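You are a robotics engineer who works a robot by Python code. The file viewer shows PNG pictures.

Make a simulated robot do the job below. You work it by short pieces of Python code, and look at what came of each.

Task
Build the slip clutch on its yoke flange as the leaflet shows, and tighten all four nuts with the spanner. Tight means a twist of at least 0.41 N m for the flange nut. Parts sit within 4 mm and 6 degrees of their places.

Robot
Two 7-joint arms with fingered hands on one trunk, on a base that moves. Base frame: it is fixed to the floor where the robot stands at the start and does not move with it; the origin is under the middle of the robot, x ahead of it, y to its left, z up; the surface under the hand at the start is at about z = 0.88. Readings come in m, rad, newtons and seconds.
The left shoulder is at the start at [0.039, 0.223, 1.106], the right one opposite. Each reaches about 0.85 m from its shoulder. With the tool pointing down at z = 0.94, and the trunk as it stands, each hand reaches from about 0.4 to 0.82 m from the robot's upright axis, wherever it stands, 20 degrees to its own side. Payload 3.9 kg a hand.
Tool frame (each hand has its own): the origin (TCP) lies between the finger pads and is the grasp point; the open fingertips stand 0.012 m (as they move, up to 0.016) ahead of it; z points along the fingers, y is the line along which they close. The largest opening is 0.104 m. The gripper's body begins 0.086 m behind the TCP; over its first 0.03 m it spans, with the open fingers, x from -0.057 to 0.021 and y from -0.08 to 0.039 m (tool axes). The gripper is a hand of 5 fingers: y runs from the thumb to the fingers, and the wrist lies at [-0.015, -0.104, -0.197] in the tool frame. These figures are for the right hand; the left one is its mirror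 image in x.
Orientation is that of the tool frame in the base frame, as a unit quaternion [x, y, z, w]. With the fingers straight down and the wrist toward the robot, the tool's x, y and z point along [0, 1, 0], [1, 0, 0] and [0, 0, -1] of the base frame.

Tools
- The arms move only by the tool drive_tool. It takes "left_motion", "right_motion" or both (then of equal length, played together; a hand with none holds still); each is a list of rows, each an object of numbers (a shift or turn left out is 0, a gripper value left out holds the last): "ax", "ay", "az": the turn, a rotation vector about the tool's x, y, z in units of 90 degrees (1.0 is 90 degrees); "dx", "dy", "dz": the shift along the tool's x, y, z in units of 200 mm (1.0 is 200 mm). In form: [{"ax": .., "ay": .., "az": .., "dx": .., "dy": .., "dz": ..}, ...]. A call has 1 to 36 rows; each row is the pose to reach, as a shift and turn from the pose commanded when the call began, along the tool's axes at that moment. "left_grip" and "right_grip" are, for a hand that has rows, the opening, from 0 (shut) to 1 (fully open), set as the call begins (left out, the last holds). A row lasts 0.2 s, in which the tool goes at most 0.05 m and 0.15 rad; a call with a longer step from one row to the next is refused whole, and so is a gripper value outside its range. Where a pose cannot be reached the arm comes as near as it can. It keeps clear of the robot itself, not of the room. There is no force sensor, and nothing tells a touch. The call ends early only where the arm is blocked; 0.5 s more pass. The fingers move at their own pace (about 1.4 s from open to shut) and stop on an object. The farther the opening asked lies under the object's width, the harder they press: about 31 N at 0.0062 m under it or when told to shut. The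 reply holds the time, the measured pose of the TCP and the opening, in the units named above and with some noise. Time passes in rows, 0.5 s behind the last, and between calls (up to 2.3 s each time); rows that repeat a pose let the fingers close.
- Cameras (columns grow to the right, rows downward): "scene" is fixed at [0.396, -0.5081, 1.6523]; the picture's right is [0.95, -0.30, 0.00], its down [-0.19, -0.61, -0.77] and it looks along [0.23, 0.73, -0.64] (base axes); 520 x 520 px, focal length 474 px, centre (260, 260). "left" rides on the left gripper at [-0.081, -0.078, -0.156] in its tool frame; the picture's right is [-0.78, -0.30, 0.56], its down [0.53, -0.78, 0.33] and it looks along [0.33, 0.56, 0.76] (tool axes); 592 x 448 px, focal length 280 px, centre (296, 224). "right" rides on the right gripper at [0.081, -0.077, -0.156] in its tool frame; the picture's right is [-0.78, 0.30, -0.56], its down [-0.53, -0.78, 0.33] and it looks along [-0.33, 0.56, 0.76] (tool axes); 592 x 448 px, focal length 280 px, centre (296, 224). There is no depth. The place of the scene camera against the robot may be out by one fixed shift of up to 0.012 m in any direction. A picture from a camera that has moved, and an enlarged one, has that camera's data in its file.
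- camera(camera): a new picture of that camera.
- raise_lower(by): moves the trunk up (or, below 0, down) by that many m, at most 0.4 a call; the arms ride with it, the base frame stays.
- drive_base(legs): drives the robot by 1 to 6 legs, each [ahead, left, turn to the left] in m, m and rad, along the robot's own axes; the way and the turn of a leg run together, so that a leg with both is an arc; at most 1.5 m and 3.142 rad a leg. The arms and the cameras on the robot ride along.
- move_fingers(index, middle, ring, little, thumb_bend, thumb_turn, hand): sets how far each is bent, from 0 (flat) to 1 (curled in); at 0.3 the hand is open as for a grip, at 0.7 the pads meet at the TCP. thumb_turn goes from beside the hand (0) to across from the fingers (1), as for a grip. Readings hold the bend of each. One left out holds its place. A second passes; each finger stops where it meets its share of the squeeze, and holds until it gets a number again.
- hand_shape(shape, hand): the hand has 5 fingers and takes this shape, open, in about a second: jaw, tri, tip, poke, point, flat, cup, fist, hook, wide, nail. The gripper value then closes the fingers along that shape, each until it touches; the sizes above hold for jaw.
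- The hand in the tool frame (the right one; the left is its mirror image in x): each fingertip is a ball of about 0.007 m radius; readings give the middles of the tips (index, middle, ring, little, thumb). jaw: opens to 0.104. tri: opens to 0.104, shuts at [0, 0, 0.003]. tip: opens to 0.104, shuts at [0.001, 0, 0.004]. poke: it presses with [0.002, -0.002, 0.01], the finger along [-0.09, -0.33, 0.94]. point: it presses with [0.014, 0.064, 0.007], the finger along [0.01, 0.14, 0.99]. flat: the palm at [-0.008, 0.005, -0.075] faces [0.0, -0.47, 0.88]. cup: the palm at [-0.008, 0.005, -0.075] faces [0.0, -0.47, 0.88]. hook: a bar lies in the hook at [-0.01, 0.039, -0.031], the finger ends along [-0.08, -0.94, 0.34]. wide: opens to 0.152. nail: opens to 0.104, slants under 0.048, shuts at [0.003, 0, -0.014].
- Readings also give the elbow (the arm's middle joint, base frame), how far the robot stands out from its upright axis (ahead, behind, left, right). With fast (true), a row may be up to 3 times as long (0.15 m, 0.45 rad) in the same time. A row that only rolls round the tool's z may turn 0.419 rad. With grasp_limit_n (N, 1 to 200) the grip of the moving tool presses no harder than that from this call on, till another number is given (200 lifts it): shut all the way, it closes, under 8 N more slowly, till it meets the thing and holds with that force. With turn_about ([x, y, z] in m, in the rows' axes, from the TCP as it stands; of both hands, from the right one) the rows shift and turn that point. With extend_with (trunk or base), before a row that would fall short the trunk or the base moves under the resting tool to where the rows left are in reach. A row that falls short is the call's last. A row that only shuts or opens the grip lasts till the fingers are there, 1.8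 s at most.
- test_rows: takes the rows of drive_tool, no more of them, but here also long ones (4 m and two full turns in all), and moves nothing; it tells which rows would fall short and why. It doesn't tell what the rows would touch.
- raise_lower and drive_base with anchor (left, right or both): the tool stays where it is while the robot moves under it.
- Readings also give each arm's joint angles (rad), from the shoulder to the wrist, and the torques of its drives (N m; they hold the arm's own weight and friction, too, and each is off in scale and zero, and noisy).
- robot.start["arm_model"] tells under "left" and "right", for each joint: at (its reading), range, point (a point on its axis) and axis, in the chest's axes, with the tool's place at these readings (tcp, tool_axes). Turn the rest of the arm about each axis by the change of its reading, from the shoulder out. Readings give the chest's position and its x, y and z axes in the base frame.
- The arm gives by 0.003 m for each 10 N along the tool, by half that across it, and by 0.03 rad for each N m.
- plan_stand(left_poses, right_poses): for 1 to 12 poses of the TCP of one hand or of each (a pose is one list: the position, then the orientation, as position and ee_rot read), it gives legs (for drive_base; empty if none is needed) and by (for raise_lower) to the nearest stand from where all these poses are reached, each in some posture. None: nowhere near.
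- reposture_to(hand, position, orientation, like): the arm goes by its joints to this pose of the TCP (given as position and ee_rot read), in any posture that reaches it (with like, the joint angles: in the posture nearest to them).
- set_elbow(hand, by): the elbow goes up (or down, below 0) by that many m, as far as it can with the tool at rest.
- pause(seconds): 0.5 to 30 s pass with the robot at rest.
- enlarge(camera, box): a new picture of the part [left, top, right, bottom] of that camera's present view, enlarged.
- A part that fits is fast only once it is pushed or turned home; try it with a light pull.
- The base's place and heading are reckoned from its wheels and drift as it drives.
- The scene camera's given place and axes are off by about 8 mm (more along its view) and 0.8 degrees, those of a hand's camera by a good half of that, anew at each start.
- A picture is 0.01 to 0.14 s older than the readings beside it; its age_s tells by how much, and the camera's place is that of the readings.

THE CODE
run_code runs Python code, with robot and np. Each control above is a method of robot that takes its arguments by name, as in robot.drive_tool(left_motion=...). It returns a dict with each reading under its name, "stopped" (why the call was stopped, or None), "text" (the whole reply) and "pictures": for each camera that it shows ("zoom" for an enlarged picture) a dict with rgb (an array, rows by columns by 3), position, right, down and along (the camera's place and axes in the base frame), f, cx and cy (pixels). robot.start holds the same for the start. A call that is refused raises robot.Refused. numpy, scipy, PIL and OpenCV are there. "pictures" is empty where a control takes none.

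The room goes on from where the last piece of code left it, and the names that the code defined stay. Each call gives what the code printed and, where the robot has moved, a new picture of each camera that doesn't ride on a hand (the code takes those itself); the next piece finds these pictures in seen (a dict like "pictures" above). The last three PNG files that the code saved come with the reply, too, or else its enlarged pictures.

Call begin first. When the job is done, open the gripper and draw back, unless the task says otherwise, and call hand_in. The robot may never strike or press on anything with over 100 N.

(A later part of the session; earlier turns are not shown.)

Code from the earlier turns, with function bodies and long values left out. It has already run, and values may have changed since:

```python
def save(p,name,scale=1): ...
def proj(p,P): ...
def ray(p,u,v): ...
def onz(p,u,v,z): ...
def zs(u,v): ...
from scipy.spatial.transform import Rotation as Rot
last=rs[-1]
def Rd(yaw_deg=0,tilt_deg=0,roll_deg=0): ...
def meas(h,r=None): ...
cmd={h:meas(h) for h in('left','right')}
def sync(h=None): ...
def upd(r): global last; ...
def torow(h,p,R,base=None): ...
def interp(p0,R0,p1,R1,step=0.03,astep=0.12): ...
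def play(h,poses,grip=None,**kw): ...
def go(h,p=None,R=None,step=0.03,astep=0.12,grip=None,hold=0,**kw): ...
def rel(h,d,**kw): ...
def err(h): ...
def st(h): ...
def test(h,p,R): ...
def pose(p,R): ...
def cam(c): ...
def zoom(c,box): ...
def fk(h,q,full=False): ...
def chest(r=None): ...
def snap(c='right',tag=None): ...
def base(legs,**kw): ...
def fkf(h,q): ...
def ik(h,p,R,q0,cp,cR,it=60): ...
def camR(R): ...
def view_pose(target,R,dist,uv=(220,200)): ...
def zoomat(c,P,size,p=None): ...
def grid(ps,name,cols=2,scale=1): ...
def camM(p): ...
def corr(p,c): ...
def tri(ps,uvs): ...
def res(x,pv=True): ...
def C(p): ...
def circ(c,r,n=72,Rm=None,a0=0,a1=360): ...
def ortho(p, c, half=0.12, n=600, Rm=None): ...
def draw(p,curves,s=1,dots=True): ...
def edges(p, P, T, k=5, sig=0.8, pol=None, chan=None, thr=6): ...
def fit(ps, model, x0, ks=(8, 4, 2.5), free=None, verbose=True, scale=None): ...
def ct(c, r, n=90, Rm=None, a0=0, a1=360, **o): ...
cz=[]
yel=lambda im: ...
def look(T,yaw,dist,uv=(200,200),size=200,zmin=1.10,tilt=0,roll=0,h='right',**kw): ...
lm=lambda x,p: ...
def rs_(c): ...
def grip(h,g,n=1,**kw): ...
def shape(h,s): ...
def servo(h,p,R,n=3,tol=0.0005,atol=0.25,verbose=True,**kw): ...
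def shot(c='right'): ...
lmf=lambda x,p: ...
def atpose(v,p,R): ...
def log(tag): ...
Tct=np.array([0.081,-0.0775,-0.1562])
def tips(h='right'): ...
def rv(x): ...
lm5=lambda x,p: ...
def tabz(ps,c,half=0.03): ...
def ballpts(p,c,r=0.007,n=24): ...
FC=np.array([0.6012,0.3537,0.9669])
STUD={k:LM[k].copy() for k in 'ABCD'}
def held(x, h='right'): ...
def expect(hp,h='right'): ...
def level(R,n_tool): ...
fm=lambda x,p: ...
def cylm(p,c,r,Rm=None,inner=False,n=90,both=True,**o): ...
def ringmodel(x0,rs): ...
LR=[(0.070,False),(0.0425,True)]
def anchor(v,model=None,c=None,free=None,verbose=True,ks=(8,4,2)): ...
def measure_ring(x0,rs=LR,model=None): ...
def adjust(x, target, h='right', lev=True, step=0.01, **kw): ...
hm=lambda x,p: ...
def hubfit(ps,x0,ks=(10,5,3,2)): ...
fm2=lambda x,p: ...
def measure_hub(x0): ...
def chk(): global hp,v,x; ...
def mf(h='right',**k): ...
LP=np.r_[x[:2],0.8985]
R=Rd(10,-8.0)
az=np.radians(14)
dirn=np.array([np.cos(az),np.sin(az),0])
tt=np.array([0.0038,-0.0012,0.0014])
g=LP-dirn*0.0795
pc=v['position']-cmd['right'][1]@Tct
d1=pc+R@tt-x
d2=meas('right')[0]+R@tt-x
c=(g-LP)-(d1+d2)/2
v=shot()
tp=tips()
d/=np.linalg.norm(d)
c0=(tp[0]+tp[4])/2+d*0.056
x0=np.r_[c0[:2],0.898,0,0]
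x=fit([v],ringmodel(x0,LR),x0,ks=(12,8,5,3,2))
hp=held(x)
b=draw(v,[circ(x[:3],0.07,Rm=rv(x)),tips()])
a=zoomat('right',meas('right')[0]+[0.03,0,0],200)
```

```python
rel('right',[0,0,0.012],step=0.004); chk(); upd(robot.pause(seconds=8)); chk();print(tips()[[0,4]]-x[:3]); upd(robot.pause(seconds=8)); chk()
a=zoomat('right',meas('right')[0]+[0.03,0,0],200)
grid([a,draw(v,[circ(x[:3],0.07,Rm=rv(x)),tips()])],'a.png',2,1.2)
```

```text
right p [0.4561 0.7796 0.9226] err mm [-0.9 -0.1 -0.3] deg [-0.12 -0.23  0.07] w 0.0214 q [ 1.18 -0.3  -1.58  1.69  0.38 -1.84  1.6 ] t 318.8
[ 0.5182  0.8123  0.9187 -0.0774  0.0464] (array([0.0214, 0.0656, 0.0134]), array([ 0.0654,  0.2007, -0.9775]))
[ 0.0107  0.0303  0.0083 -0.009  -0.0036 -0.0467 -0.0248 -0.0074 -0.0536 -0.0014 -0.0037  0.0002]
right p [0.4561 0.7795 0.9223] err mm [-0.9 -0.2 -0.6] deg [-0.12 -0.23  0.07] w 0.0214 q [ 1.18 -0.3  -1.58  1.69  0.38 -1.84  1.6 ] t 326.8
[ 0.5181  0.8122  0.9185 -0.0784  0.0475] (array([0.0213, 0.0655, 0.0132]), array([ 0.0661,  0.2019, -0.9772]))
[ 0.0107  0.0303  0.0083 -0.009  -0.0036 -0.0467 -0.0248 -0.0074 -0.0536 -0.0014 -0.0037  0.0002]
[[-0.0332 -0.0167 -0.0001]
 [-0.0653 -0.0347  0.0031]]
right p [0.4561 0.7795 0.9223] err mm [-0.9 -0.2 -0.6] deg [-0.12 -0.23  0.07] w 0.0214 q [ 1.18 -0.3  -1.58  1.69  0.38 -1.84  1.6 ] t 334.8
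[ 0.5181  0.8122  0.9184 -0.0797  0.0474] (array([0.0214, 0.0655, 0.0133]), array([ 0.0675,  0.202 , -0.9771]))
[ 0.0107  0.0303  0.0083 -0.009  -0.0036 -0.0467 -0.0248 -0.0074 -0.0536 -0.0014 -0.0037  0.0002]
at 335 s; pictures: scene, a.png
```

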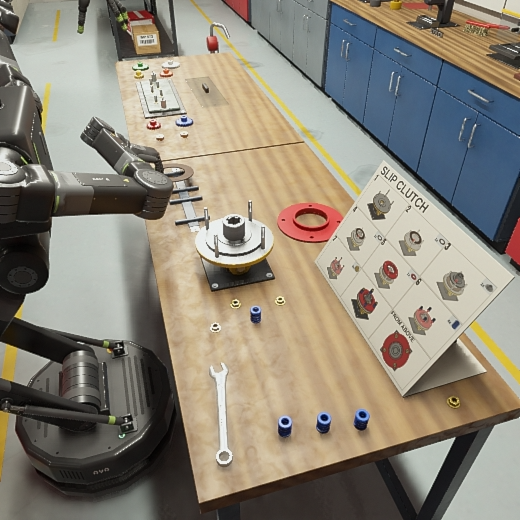

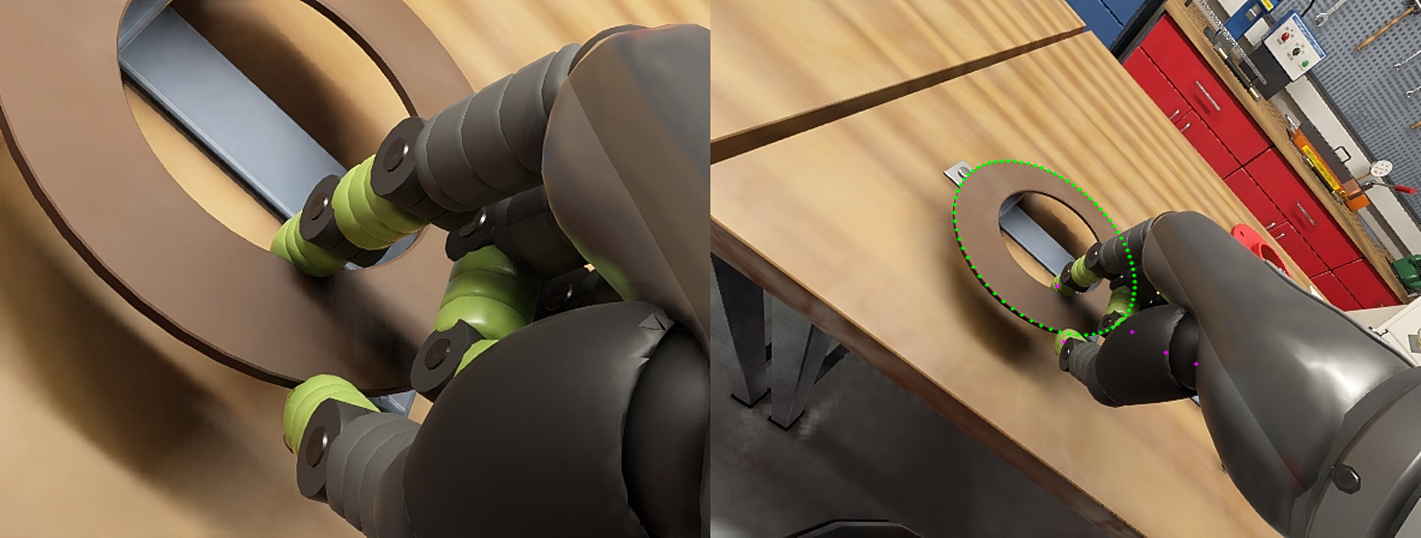

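```python
R=level(Rd(-35,-8),hp[1]); pt=FC+[0,0,0.095]-R@hp[0]
R1=level(Rd(5,-8),hp[1])
go('right',np.array([0.53,0.78,0.95])-R1@hp[0],R1,step=0.01,astep=0.04); chk()
go('right',np.array([0.56,0.62,1.065])-R1@hp[0],R1,step=0.015); chk()
print(test('right',pt,R)[:300]); print(test('right',pt-[0,0,0.08],R)[:300])
```

```text
right p [0.4647 0.7529 0.9483] err mm [-0.6  0.1 -0. ] deg [-0.33 -0.06  0.21] w 0.0213 q [ 1.18 -0.23 -1.54  1.82  0.32 -1.92  1.68] t 336.0
[ 0.53    0.7812  0.949  -0.0058  0.0006] (array([0.0221, 0.0662, 0.0143]), array([ 0.0672,  0.2036, -0.9767]))
[ 0.0107  0.0303  0.0083 -0.009  -0.0036 -0.0467 -0.0248 -0.0074 -0.0536 -0.0014 -0.0037  0.0002]
right p [0.494  0.5913 1.0645] err mm [-0.6 -0.6  0.3] deg [-0.26  0.02  0.3 ] w 0.0209 q [ 1.74  0.28 -1.5   2.28  0.92 -1.77  1.85] t 339.2
[ 0.5613  0.6206  1.0639 -0.0053  0.0198] (array([0.0227, 0.0679, 0.0161]), array([ 0.0664,  0.2211, -0.973 ]))
[ 0.0107  0.0303  0.0083 -0.009  -0.0036 -0.0467 -0.0248 -0.0074 -0.0536 -0.0014 -0.0037  0.0002]
every row is in reach
right fingertips at the last pose, as now bent (base frame): [[0.565, 0.365, 1.06], [0.516, 0.372, 1.106], [0.503, 0.361, 1.112], [0.494, 0.353, 1.118], [0.53, 0.374, 1.06]]
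every row is in reach
right fingertips at the last pose, as now bent (base frame): [[0.565, 0.364, 0.98], [0.516, 0.372, 1.026], [0.503, 0.361, 1.032], [0.495, 0.353, 1.038], [0.531, 0.374, 0.98]]
at 339 s; pictures: scene
```

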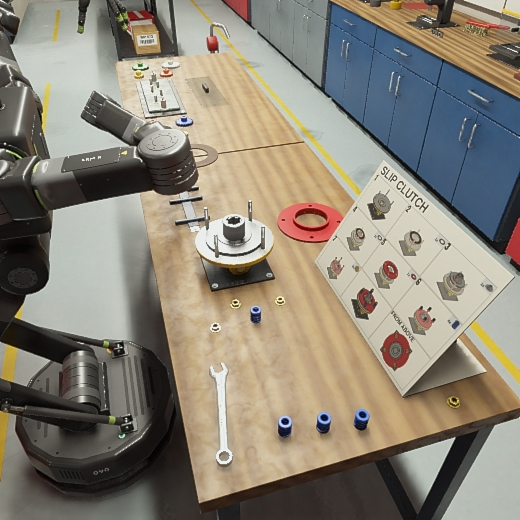

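```python
go('right',pt,R,step=0.015,astep=0.05,hold=2); chk()
fm3=lambda x,p:[ct(x[:3],0.0934,chan=yel,pol=1),ct(x[:3]+[0,0,0.0105],0.0695)]
def mring(x0):
    x,v,s=measure_ring(x0,model=fm3); print((x[:3]-FC)*1000,np.degrees(x[3:]))
    grid([draw(q,[circ(x[:3],0.07,Rm=rv(x)),circ(x[:3],0.0425,Rm=rv(x)),circ(FC,0.0934)]) for q in (v,s)],'a.png',2,1.3); return x
x=mring(x)
```

```text
right p [0.5333 0.3758 1.0613] err mm [-0.8  1.3  1.1] deg [-0.06 -0.03  0.25] w 0.0211 q [ 2.05  0.72 -1.87  2.37  1.09 -1.8   2.21] t 342.7
[0.6035 0.3533 1.0601 0.0169 0.0267] (array([0.0212, 0.0685, 0.0169]), array([ 0.0682,  0.2338, -0.9699]))
[ 0.0107  0.0303  0.0083 -0.009  -0.0036 -0.0467 -0.0248 -0.0074 -0.0536 -0.0014 -0.0016  0.0005]
  anchor right [ 0.5  0.5 -0.9]
  anchor scene [-0.1 -1.   0. ]
fit [0.6012 0.3539 1.0628 0.0158 0.0413] n 260 med res 0.33
[ 0.0381  0.1733 95.8628] [0.9068 2.3649]
at 343 s; pictures: scene, a.png
```

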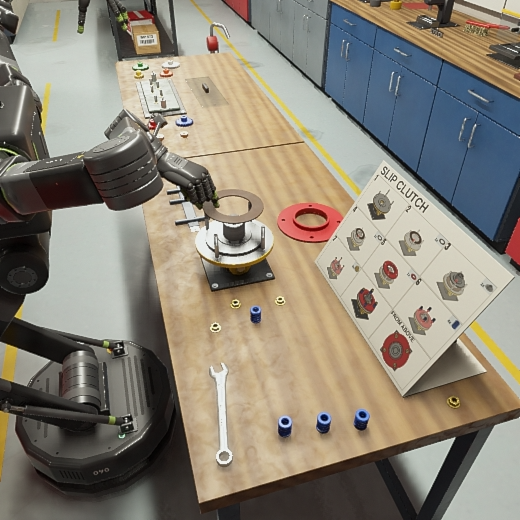

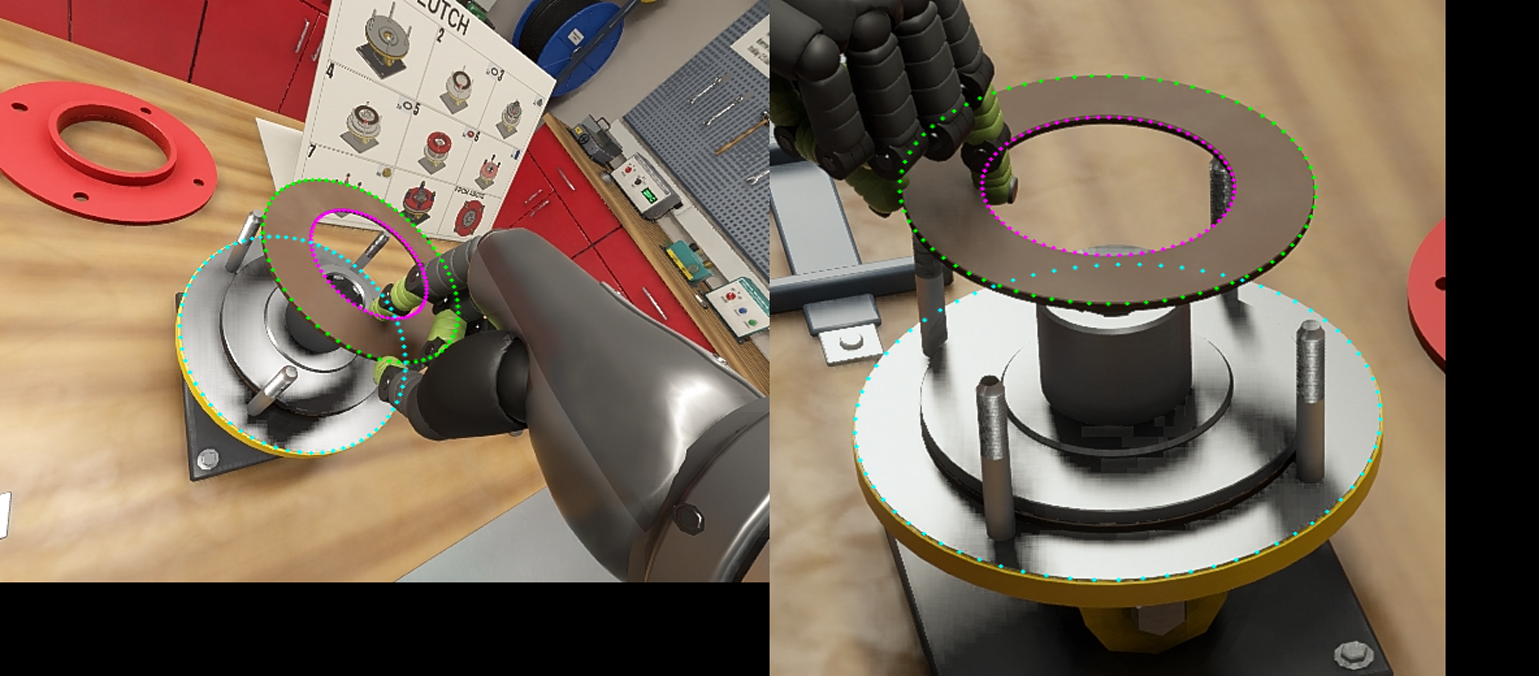

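```python
off=np.array([-0.0005,0.0002,0])
for zt in (0.068,0.048,0.034,0.0215):
    d=FC+off+[0,0,zt]-x[:3]; d[:2]*=0.6
    rel('right',d,step=0.005); st('right'); x=mring(np.r_[FC+off+[0,0,zt],x[3:]]); print(tips()[[0,4]]-FC)
    if np.abs(x[:2]-FC[:2]).max()>0.0025 or abs(x[2]-FC[2]-zt)>0.003 or np.abs(x[3:]).max()>0.09: break
```

```text
right p [0.5336 0.3742 1.0314] err mm [-0.2 -0.3 -1. ] deg [0.05 0.02 0.26] w 0.021 q [ 2.    0.7  -1.93  2.38  1.01 -1.78  2.26] t 344.3
  anchor right [ 0.1 -1.1 -1.8]
  anchor scene [-0.1 -1.   0. ]
fit [0.6018 0.3537 1.0336 0.0134 0.0494] n 248 med res 0.46
[ 0.5995 -0.0148 66.6761] [0.7697 2.8283]
[[-0.0357  0.0116  0.0632]
 [-0.0696  0.0202  0.0636]]
right p [0.5343 0.3738 1.014 ] err mm [ 1.1 -0.8  0.3] deg [-0.16 -0.08  0.24] w 0.021 q [ 1.96  0.7  -1.96  2.38  0.96 -1.78  2.28] t 345.6
  anchor right [-0.7 -1.2 -2.3]
  anchor scene [-0.2 -1.3  0. ]
fit [0.6018 0.3536 1.0143 0.0107 0.0506] n 269 med res 0.42
[ 0.64   -0.1271 47.4306] [0.612  2.8986]
[[-0.035   0.0112  0.0459]
 [-0.0689  0.0198  0.0462]]
right p [0.533  0.375  1.0008] err mm [0.5 0.2 0.5] deg [-0.06 -0.03  0.25] w 0.021 q [ 1.94  0.68 -2.    2.38  0.92 -1.76  2.32] t 346.6
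  anchor right [0.7 0.7 0.6]
  anchor scene [-0.2 -1.4  0. ]
fit [0.601  0.3548 1.0006 0.0077 0.0572] n 241 med res 0.29
[-0.2005  1.1276 33.723 ] [0.4413 3.2746]
[[-0.0363  0.0124  0.0327]
 [-0.0702  0.021   0.033 ]]
right p [0.5318 0.3737 0.9882] err mm [-0.5 -0.6  0.2] deg [-0.06 -0.03  0.25] w 0.021 q [ 1.91  0.68 -2.02  2.38  0.88 -1.76  2.33] t 347.6
  anchor right [ 1.  -0.6 -3.7]
  anchor scene [-0.2 -1.4  0. ]
fit [0.6008 0.3524 0.9899 0.0071 0.0554] n 196 med res 0.35
[-0.3767 -1.349  23.0301] [0.4083 3.1715]
[[-0.0375  0.0111  0.0201]
 [-0.0714  0.0197  0.0204]]
at 348 s; pictures: scene, a.png
```

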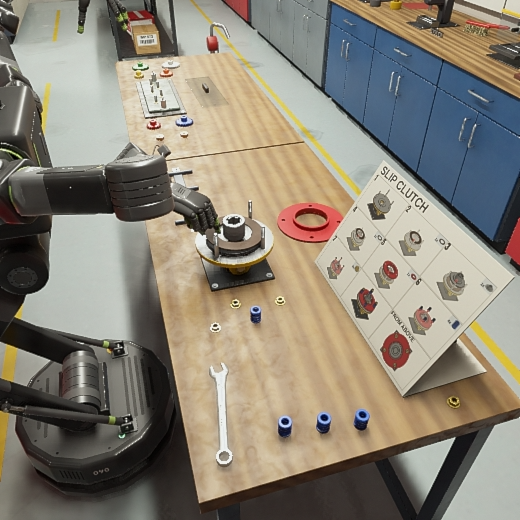

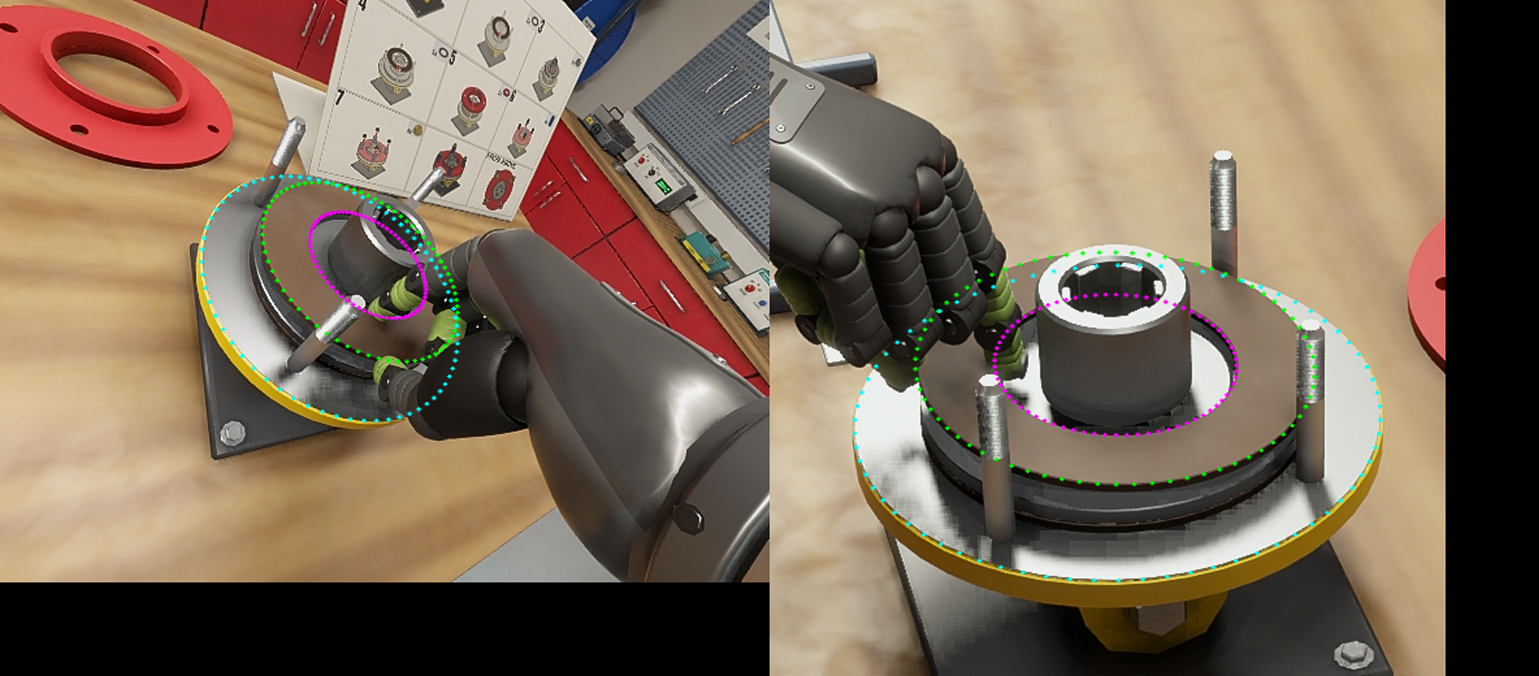

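```python
rel('right',[0.001,0.0004,-0.0008]); mf(thumb_bend=0.62); print(tips()[[0,4]]-FC)
rel('right',[0.001,0,0.012],step=0.004); rel('right',[-0.004,0.001,0.07],step=0.012); st('right')
x=mring(np.r_[FC+[0,0,0.014],0,0])
grid([zoomat('right',FC,220),zoomat('scene',FC+[0,0,0.02],80)],'b.png',2,1.3)
```

```text
[[-0.0359  0.0122  0.0204]
 [-0.084   0.0278  0.0152]]
right p [0.5295 0.3764 1.0702] err mm [-0.8  0.7  1. ] deg [-0.   -0.13  0.26] w 0.0356 q [ 2.07  0.72 -1.86  2.38  1.12 -1.81  2.2 ] t 352.0
  anchor right [1.  1.6 1. ]
  anchor scene [ 0.  -0.3  0. ]
fit [0.6004 0.3541 0.9813 0.0063 0.0011] n 177 med res 0.35
[-0.8089  0.373  14.4024] [0.3593 0.0626]
at 352 s; pictures: scene, a.png, b.png
```

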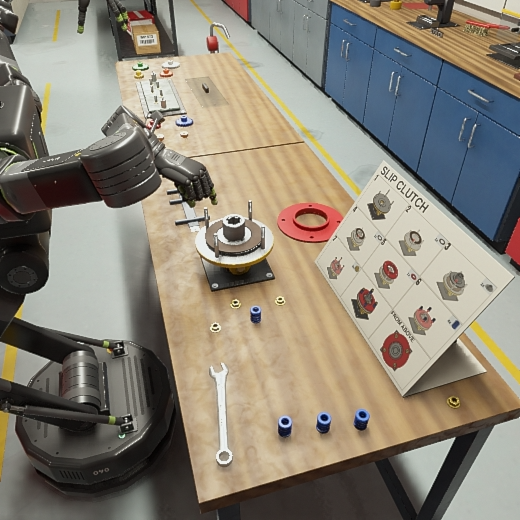

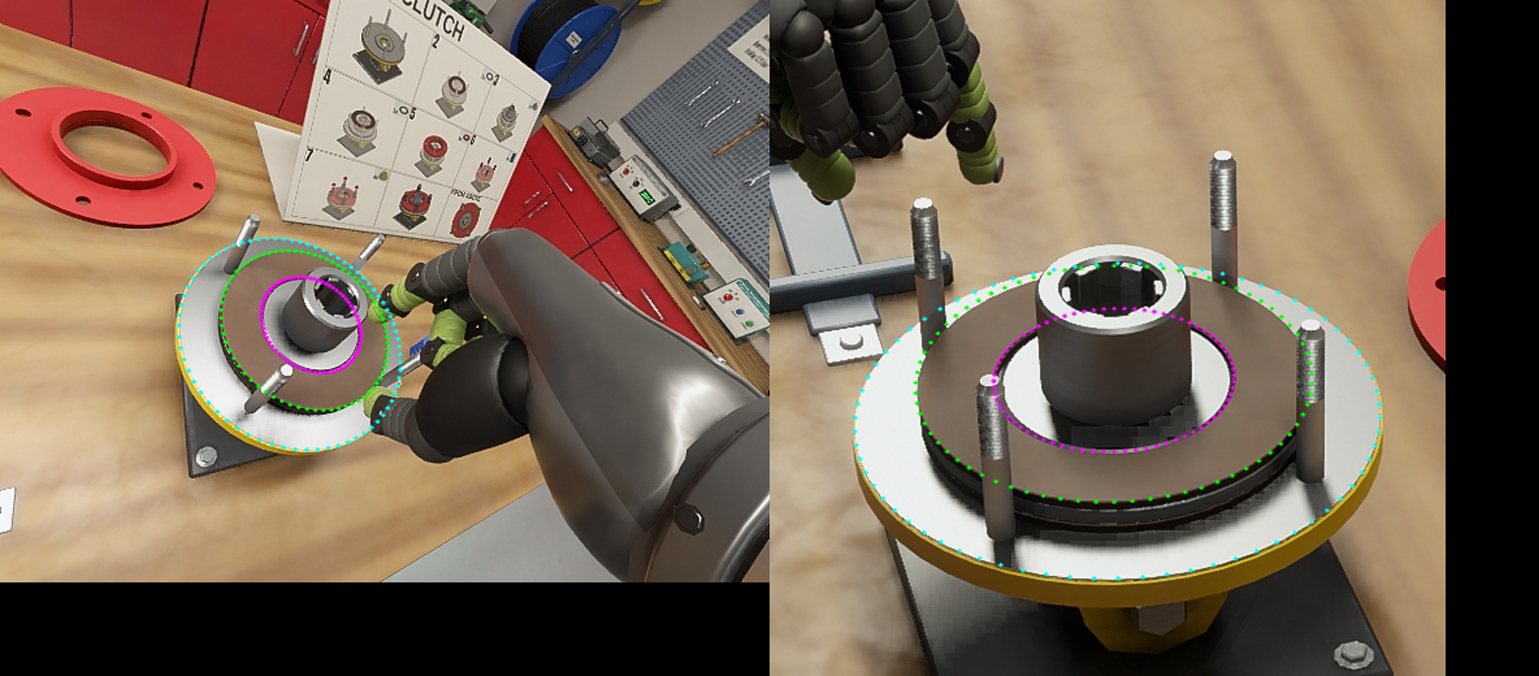

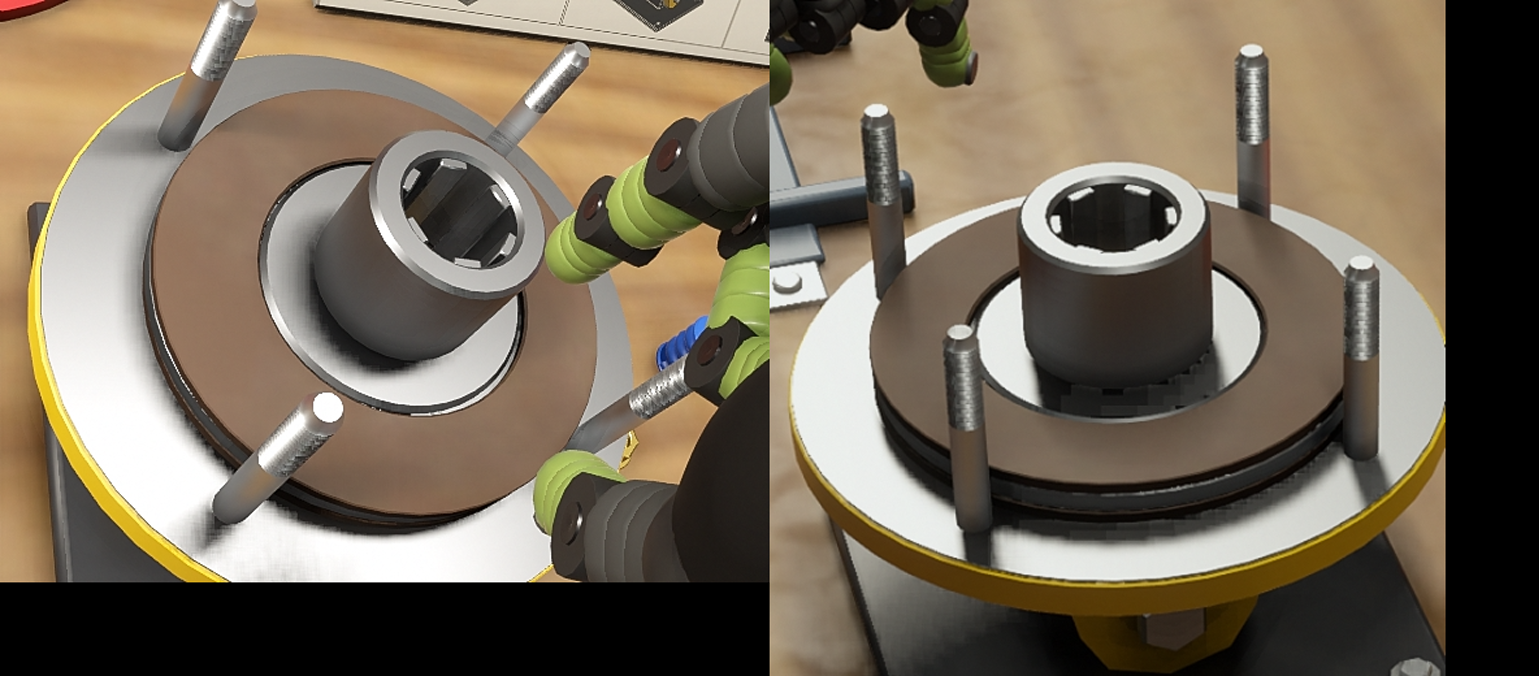

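```python
go('right',[0.56,0.40,1.12],Rd(0)); shape('right','tri')
PP=np.array([0.8528,0.471,0.890])
for y in (0,20,-20): print(y,test('right',PP+[0,0,0.011],Rd(y))[:330])
pv=[look(PP,-10,0.33,uv=(290,130),size=240,zmin=1.09)]
go('right',[0.76,0.45,1.10],Rd(10)); st('right'); pv.append(zoomat('right',PP,260))
pv=[v for v in pv if v]; pv.append(zoomat('scene',PP,80))
grid(pv,'a.png',2,1.1)
```

```text
0 every row is in reach
right fingertips at the last pose, as now bent (base frame): [[0.908, 0.479, 0.898], [0.911, 0.462, 0.898], [0.846, 0.446, 0.957], [0.845, 0.435, 0.964], [0.794, 0.471, 0.9]]
20 every row is in reach
right fingertips at the last pose, as now bent (base frame): [[0.902, 0.497, 0.898], [0.91, 0.482, 0.898], [0.855, 0.445, 0.957], [0.858, 0.434, 0.964], [0.797, 0.451, 0.9]]
-20 every row is in reach
right fingertips at the last pose, as now bent (base frame): [[0.907, 0.46, 0.898], [0.905, 0.442, 0.898], [0.838, 0.45, 0.957], [0.833, 0.44, 0.964], [0.797, 0.491, 0.9]]
right p [0.6735 0.4658 1.0915] err mm [1.5 1.5 1.5] deg [-0.25 -0.06  0.34] w 0.0971 q [ 1.99  0.49 -1.79  1.68  1.27 -1.36  1.39] t 358.2
right p [0.7592 0.4504 1.1033] err mm [-0.8  0.4  3.3] deg [-0.22 -0.26 -0.02] w 0.0971 q [ 1.92  0.45 -1.74  1.27  1.44 -1.12  0.71] t 359.8
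at 360 s; pictures: scene, a.png
```

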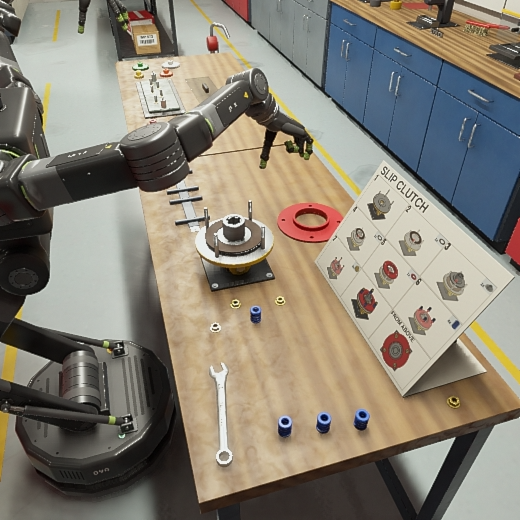

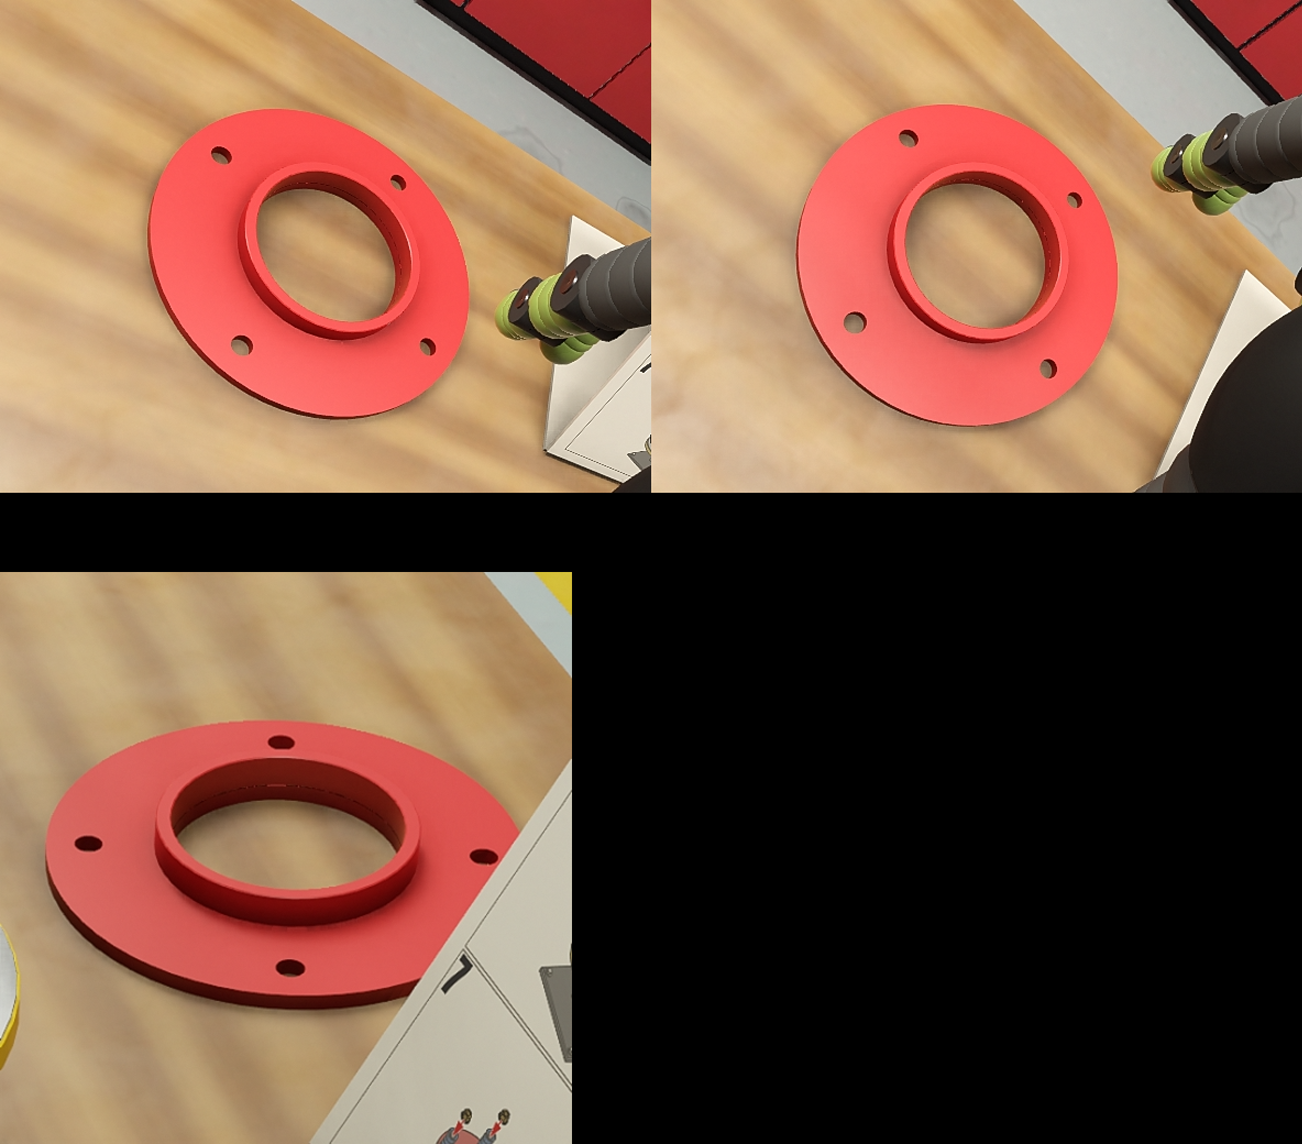

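```python
red=lambda im: im[...,0]-im[...,1]
def prot(x): return rv(x)@Rot.from_euler('z',x[5]).as_matrix()
PG=dict(R=0.0935,hr=0.0055,bc=0.0778,ch=0.014,co=0.0515,ci=0.0455)
def pholes(x): return [x[:3]+prot(x)@np.array([np.cos(a),np.sin(a),0])*PG['bc'] for a in np.arange(4)*np.pi/2]
def pm(x,p,g=None):
    g=g or PG; Rm=prot(x)
    out=[ct(x[:3],g['R'],90,Rm,chan=red,pol=-1,thr=10)]
    for a in np.arange(4)*np.pi/2: out.append(ct(x[:3]+Rm@np.array([np.cos(a),np.sin(a),0])*g['bc'],g['hr'],20,Rm,chan=red,pol=1,thr=10))
    return out
def pmg(x,p): return pm(x,p,dict(R=x[6],hr=x[7],bc=0.0778))
xp=fit(pv[:2]+[cz[0],cz[6],cz[7]],pmg,np.r_[PP,0,0,np.radians(69.3),0.0935,0.0055],ks=(8,4,2),free=[0,1,2,5,6,7]); print(np.degrees(xp[5]))
PG['R'],PG['hr']=xp[6],xp[7]
grid([ortho(pv[1],xp[:3]+[0,0,dz],0.1,500) for dz in (0,0.014)]+[ortho(pv[2],xp[:3]+[0,0,dz],0.1,500) for dz in (0,0.014)],'a.png',2,1.1)
xc=fit(pv[:2]+[cz[0],cz[6],cz[7]],lambda x,p:[ct(x[:3],x[3],chan=red,pol=1,thr=10)],np.r_[xp[:3]+[0,0,0.014],0.045],ks=(8,4,2),free=[2,3])
xo=fit(pv[:2]+[cz[0],cz[6],cz[7]],lambda x,p:[ct(x[:3],x[3],chan=red,pol=-1,thr=10)],np.r_[xc[:3],xc[3]+0.006],ks=(5,3,2),free=[3])
```

```text
fit [0.852  0.4703 0.8904 0.     0.     1.2041 0.0946 0.0052] n 712 med res 0.32
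68.98965460512935
fit [0.852  0.4703 0.9041 0.0457] n 370 med res 0.26
fit [0.852  0.4703 0.9041 0.0516] n 112 med res 0.2
at 360 s; pictures: a.png
```

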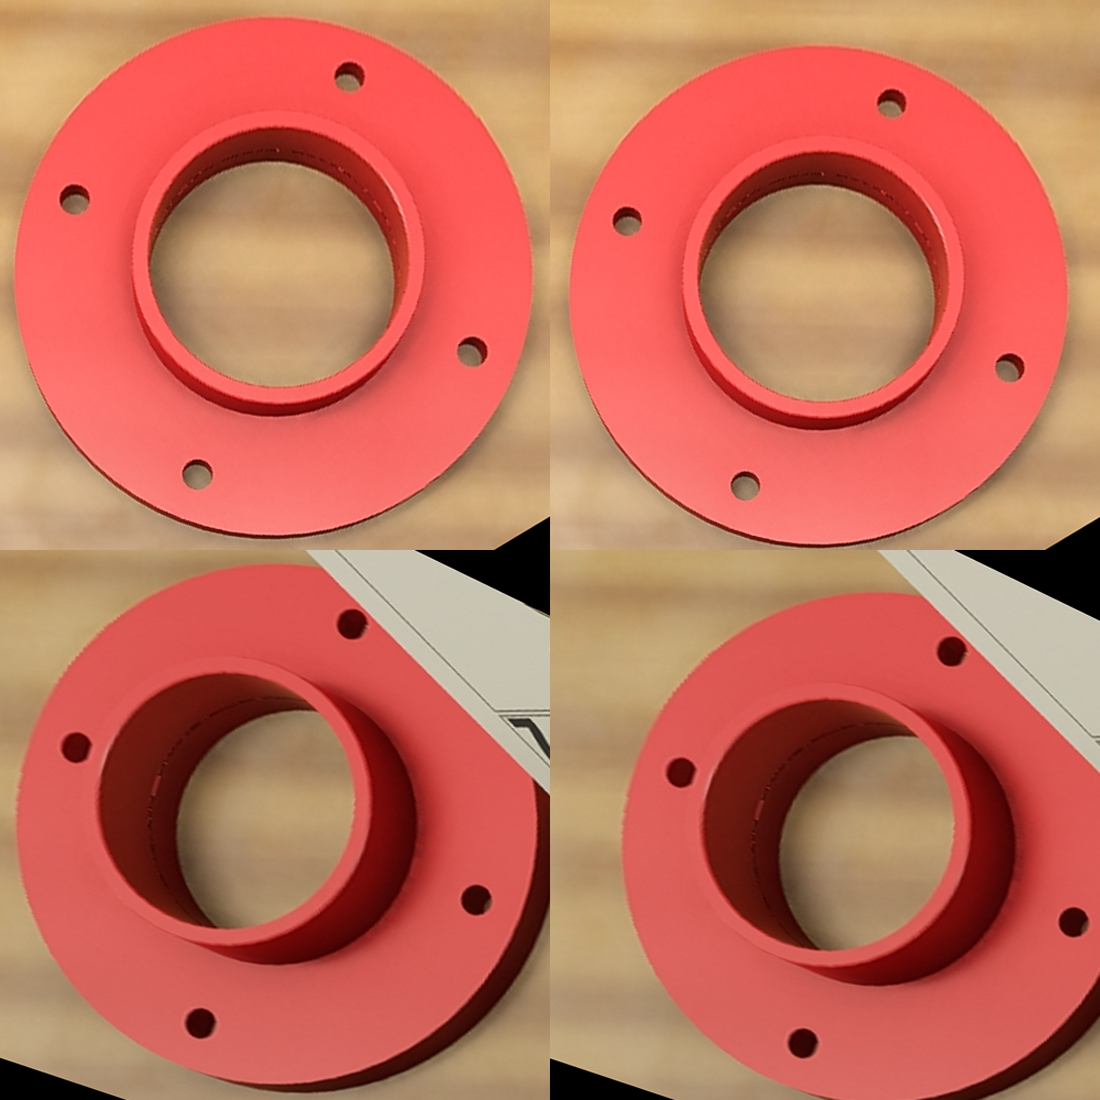

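```python
PP=xp[:3].copy()
for y in (25,30,35,40): print(y,test('right',PP+[0,0,0.011],Rd(y))[:330]); print(y,test('right',PP+[0,0,0.18],Rd(y))[:330])
```

```text
25 every row is in reach
right fingertips at the last pose, as now bent (base frame): [[0.899, 0.501, 0.899], [0.909, 0.487, 0.899], [0.856, 0.445, 0.958], [0.86, 0.434, 0.965], [0.799, 0.445, 0.901]]
25 every row is in reach
right fingertips at the last pose, as now bent (base frame): [[0.899, 0.501, 1.068], [0.909, 0.487, 1.068], [0.856, 0.445, 1.127], [0.859, 0.435, 1.134], [0.798, 0.445, 1.07]]
30 every row is in reach
right fingertips at the last pose, as now bent (base frame): [[0.896, 0.505, 0.899], [0.907, 0.492, 0.899], [0.858, 0.445, 0.958], [0.863, 0.435, 0.965], [0.801, 0.441, 0.901]]
30 every row is in reach
right fingertips at the last pose, as now bent (base frame): [[0.896, 0.506, 1.068], [0.907, 0.492, 1.068], [0.858, 0.445, 1.127], [0.863, 0.435, 1.134], [0.801, 0.441, 1.07]]
35 right hand would fall short: row 1 (row 1: the arm is stretched; short by 0.01 m and 0.017 rad; the last pose is in reach with the trunk moved by -0.05 m; with extend_with the robot looks for a place from which the rows are in reach)
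right fingertips at the last pose, as now bent (base frame): [[0.893, 0.509, 0.899], [0.905, 0.4
35 right hand would fall short: row 1 (row 1: the arm is stretched; short by 0.004 m and 0.017 rad; the last pose is in reach with the trunk moved by -0.1 m; with extend_with the robot looks for a place from which the rows are in reach)
right fingertips at the last pose, as now bent (base frame): [[0.893, 0.509, 1.068], [0.905, 0.4
40 right hand would fall short: row 1 (row 1: the arm is stretched; short by 0.017 m and 0.035 rad; the last pose is in reach with the trunk moved by -0.05 m; with extend_with the robot looks for a place from which the rows are in reach)
right fingertips at the last pose, as now bent (base frame): [[0.89, 0.512, 0.899], [0.903, 0.5
40 right hand would fall short: row 1 (row 1: the arm is stretched; short by 0.009 m and 0.035 rad; no clear posture reaches the last pose from here; it does with the base 0.1 m ahead and 0.0 to the left; it does with the tool turned by [0.332, -0.401, 0.0] rad about the base axes; with extend_with the robot looks for a place from
at 363 s; pictures: scene
```

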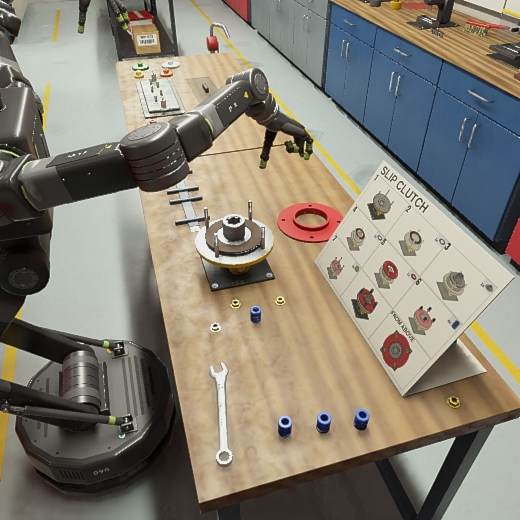

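```python
go('right',[0.78,0.47,1.16],Rd(20))
def trunk(by):
    old={h:(cmd[h],meas(h)) for h in cmd}
    r=upd(robot.raise_lower(by=by)); sync(); print(last['chest position'],last['trunk travel left (down, up)'])
trunk(-0.065)
shape('right','wide'); grip('right',0.8)
for y in (37,): print(y,test('right',PP+[0,0,0.011],Rd(y))[:330]); print(y,test('right',PP+[0,0,0.17],Rd(y))[:330])
R=Rd(37); tgt=PP+R[:,0]*0.003
go('right',tgt+[0,0,0.10],R); st('right'); print(last['right_elbow'])
def armpts(h='right'):
    cp,cR=chest(); p,R,pts=fk(h,last[h+'_joint angles'],True); return np.array([cp+cR@q for q in pts])
print(armpts())
go('right',tgt+[0,0,0.04],R,step=0.02); st('right'); print(armpts()[3:])
v=shot(); xq=fit([v],pm,xp[:6],ks=(6,3,2),free=[0,1,2,5]); print(xq[:3]-meas('right')[0],xq[:3]-(v['position']-cmd['right'][1]@Tct))
grid([draw(v,[circ(xq[:3],0.0946),tips()]),zoomat('scene',PP,110)],'a.png',2,1.3)
```

```text
[0.1231, 0.5643, 1.1237] [-0.239, 0.152]
37 every row is in reach
right fingertips at the last pose, as now bent (base frame): [[0.902, 0.516, 0.902], [0.913, 0.503, 0.901], [0.924, 0.49, 0.905], [0.93, 0.475, 0.925], [0.798, 0.43, 0.904]]
37 every row is in reach
right fingertips at the last pose, as now bent (base frame): [[0.902, 0.516, 1.061], [0.913, 0.503, 1.06], [0.924, 0.49, 1.064], [0.93, 0.475, 1.084], [0.798, 0.43, 1.063]]
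right p [0.847  0.4735 0.9887] err mm [-3.2  0.8 -1.7] deg [-0.05  0.41  0.02] w 0.1225 q [ 1.6   0.11 -0.88  0.54  1.15 -1.24 -0.33] t 372.6
[0.488, 0.3211, 1.1143]
[[0.1629 0.4087 1.1212]
 [0.1629 0.3392 1.1212]
 [0.2604 0.3285 1.1155]
 [0.4904 0.3192 1.1146]
 [0.5869 0.3341 1.1296]
 [0.7747 0.3963 1.1855]
 [0.801  0.4162 1.1414]]
right p [0.8497 0.4722 0.9325] err mm [-0.5 -0.5  2.1] deg [-0.1   0.31 -0.23] w 0.1225 q [ 1.5   0.12 -0.88  0.56  1.12 -1.16 -0.34] t 373.7
[[0.4877 0.3145 1.082 ]
 [0.5851 0.3301 1.0889]
 [0.7765 0.3934 1.1293]
 [0.8028 0.4131 1.0853]]
fit [0.8536 0.4711 0.8884 0.     0.     1.206 ] n 125 med res 0.23
[ 0.0039 -0.0011 -0.0441] [ 0.0034 -0.0003 -0.044 ]
at 374 s; pictures: scene, a.png
```

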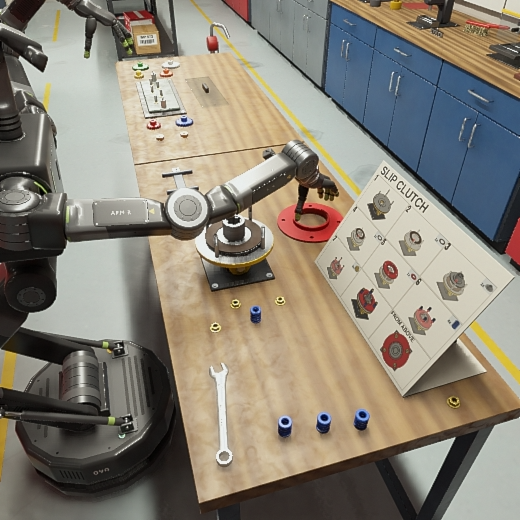

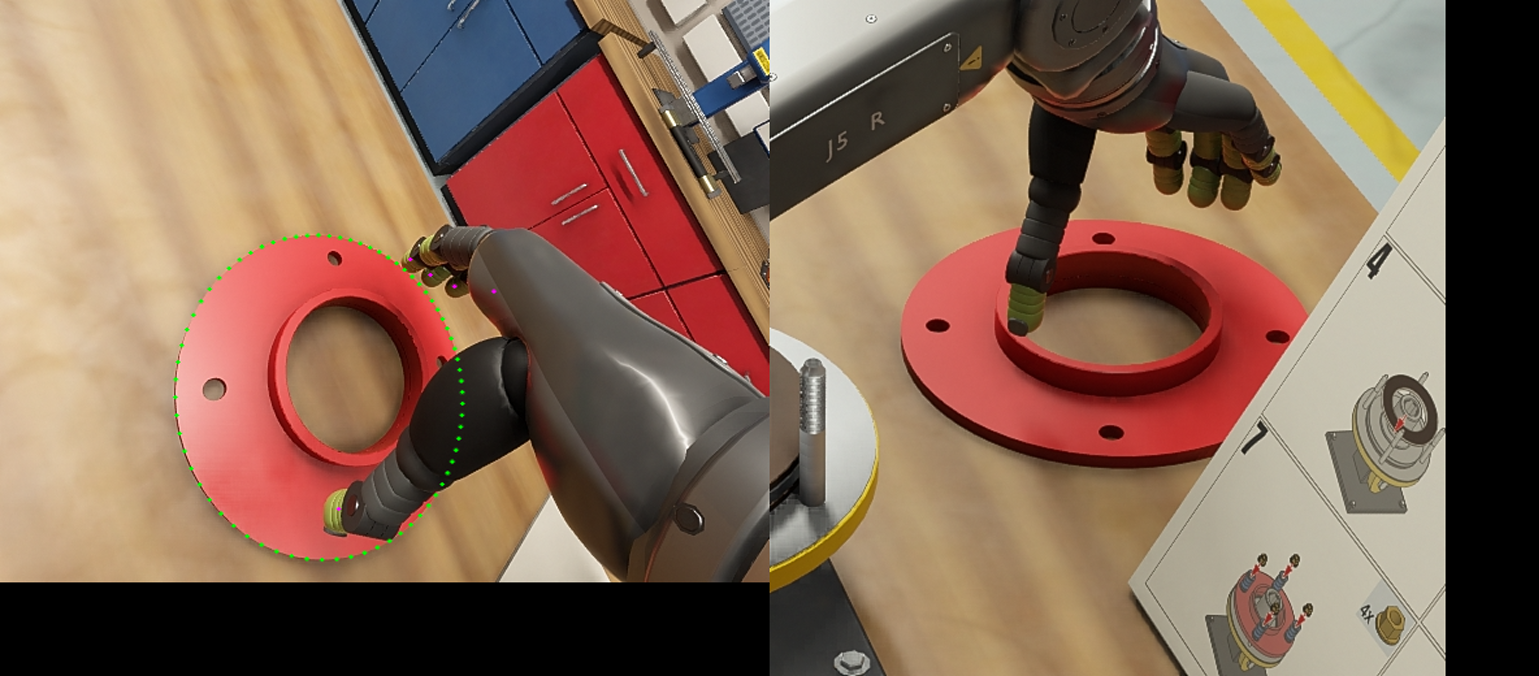

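```python
rel('right',[0,0,0.03],step=0.015)
r=upd(robot.set_elbow(hand='right',by=0.10)); st('right'); print(armpts()[3:])
def clear(h='right'):
    P=armpts(h); best=1
    for a,b in ((P[2],P[3]),(P[3],P[4]),(P[4],P[5])):
        for s in list(STUD.values())+[FC+[0,0,0.053]]:
            t=np.clip((s-a)@(b-a)/((b-a)@(b-a)),0,1); best=min(best,np.linalg.norm(a+t*(b-a)-s))
    return best
print(clear())
for i in range(3):
    rel('right',[0,0,-0.012],step=0.012); print(cmd['right'][0],last['right_elbow'],clear())
    if clear()<0.08: break
```

```text
right p [0.8511 0.4713 0.958 ] err mm [ 0.9 -1.4 -2.4] deg [-0.    0.26 -0.23] w 0.1225 q [ 1.89  0.1  -2.3   0.54  2.57 -0.85 -0.46] t 376.9
[[0.4845 0.3199 1.1828]
 [0.5822 0.3344 1.1835]
 [0.7771 0.3946 1.1572]
 [0.8036 0.4144 1.1133]]
0.14770362927872224
[0.8502 0.4727 0.9484] [0.4848, 0.3201, 1.1771] 0.13778313262551567
[0.8502 0.4727 0.9364] [0.4851, 0.3192, 1.1708] 0.12944658823708996
[0.8502 0.4727 0.9244] [0.4842, 0.3171, 1.1642] 0.11964731250259435
at 379 s; pictures: scene
```

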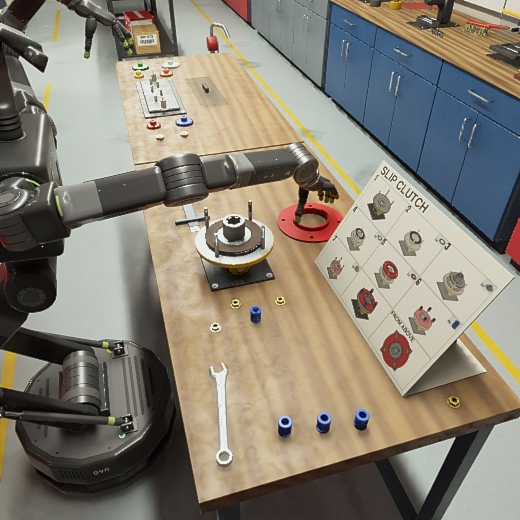

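```python
def relpos(x,v,h='right'):
    return (2*x[:3]-meas(h)[0]-(v['position']-cmd[h][1]@Tct))/2
v=shot(); xq=fit([v],pm,xq,ks=(6,3,2),free=[0,1,2,5]); d=relpos(xq,v); print(d)
want=-R[:,0]*0.004+[0,0,-0.0102]
rel('right',d-want,step=0.006); st('right'); print(clear())
v=shot(); xq=fit([v],pm,xq,ks=(6,3,2),free=[0,1,2,5]); d=relpos(xq,v); print(d,want); print(tips()-xq[:3])
grid([draw(v,[circ(xq[:3],0.0946),tips()]),zoomat('scene',PP,90)],'a.png',2,1.3)
```

```text
fit [0.8544 0.4705 0.8881 0.     0.     1.2072] n 119 med res 0.24
[ 0.0024 -0.001  -0.035 ]
right p [0.8509 0.4729 0.8992] err mm [ 0.7 -2.  -0.3] deg [-0.1   0.31 -0.23] w 0.1225 q [ 1.76  0.12 -2.13  0.54  2.36 -0.78 -0.44] t 380.3
0.09894514388876798
fit [0.8534 0.471  0.8873 0.     0.     1.2068] n 112 med res 0.21
[ 0.0022 -0.0022 -0.0114] [ 0.0024 -0.0032 -0.0102]
[[ 0.047   0.0469  0.0139]
 [ 0.0583  0.0333  0.0124]
 [ 0.0689  0.02    0.0165]
 [ 0.0751  0.0067  0.0368]
 [-0.0576 -0.0392  0.0148]]
at 380 s; pictures: scene, a.png
```

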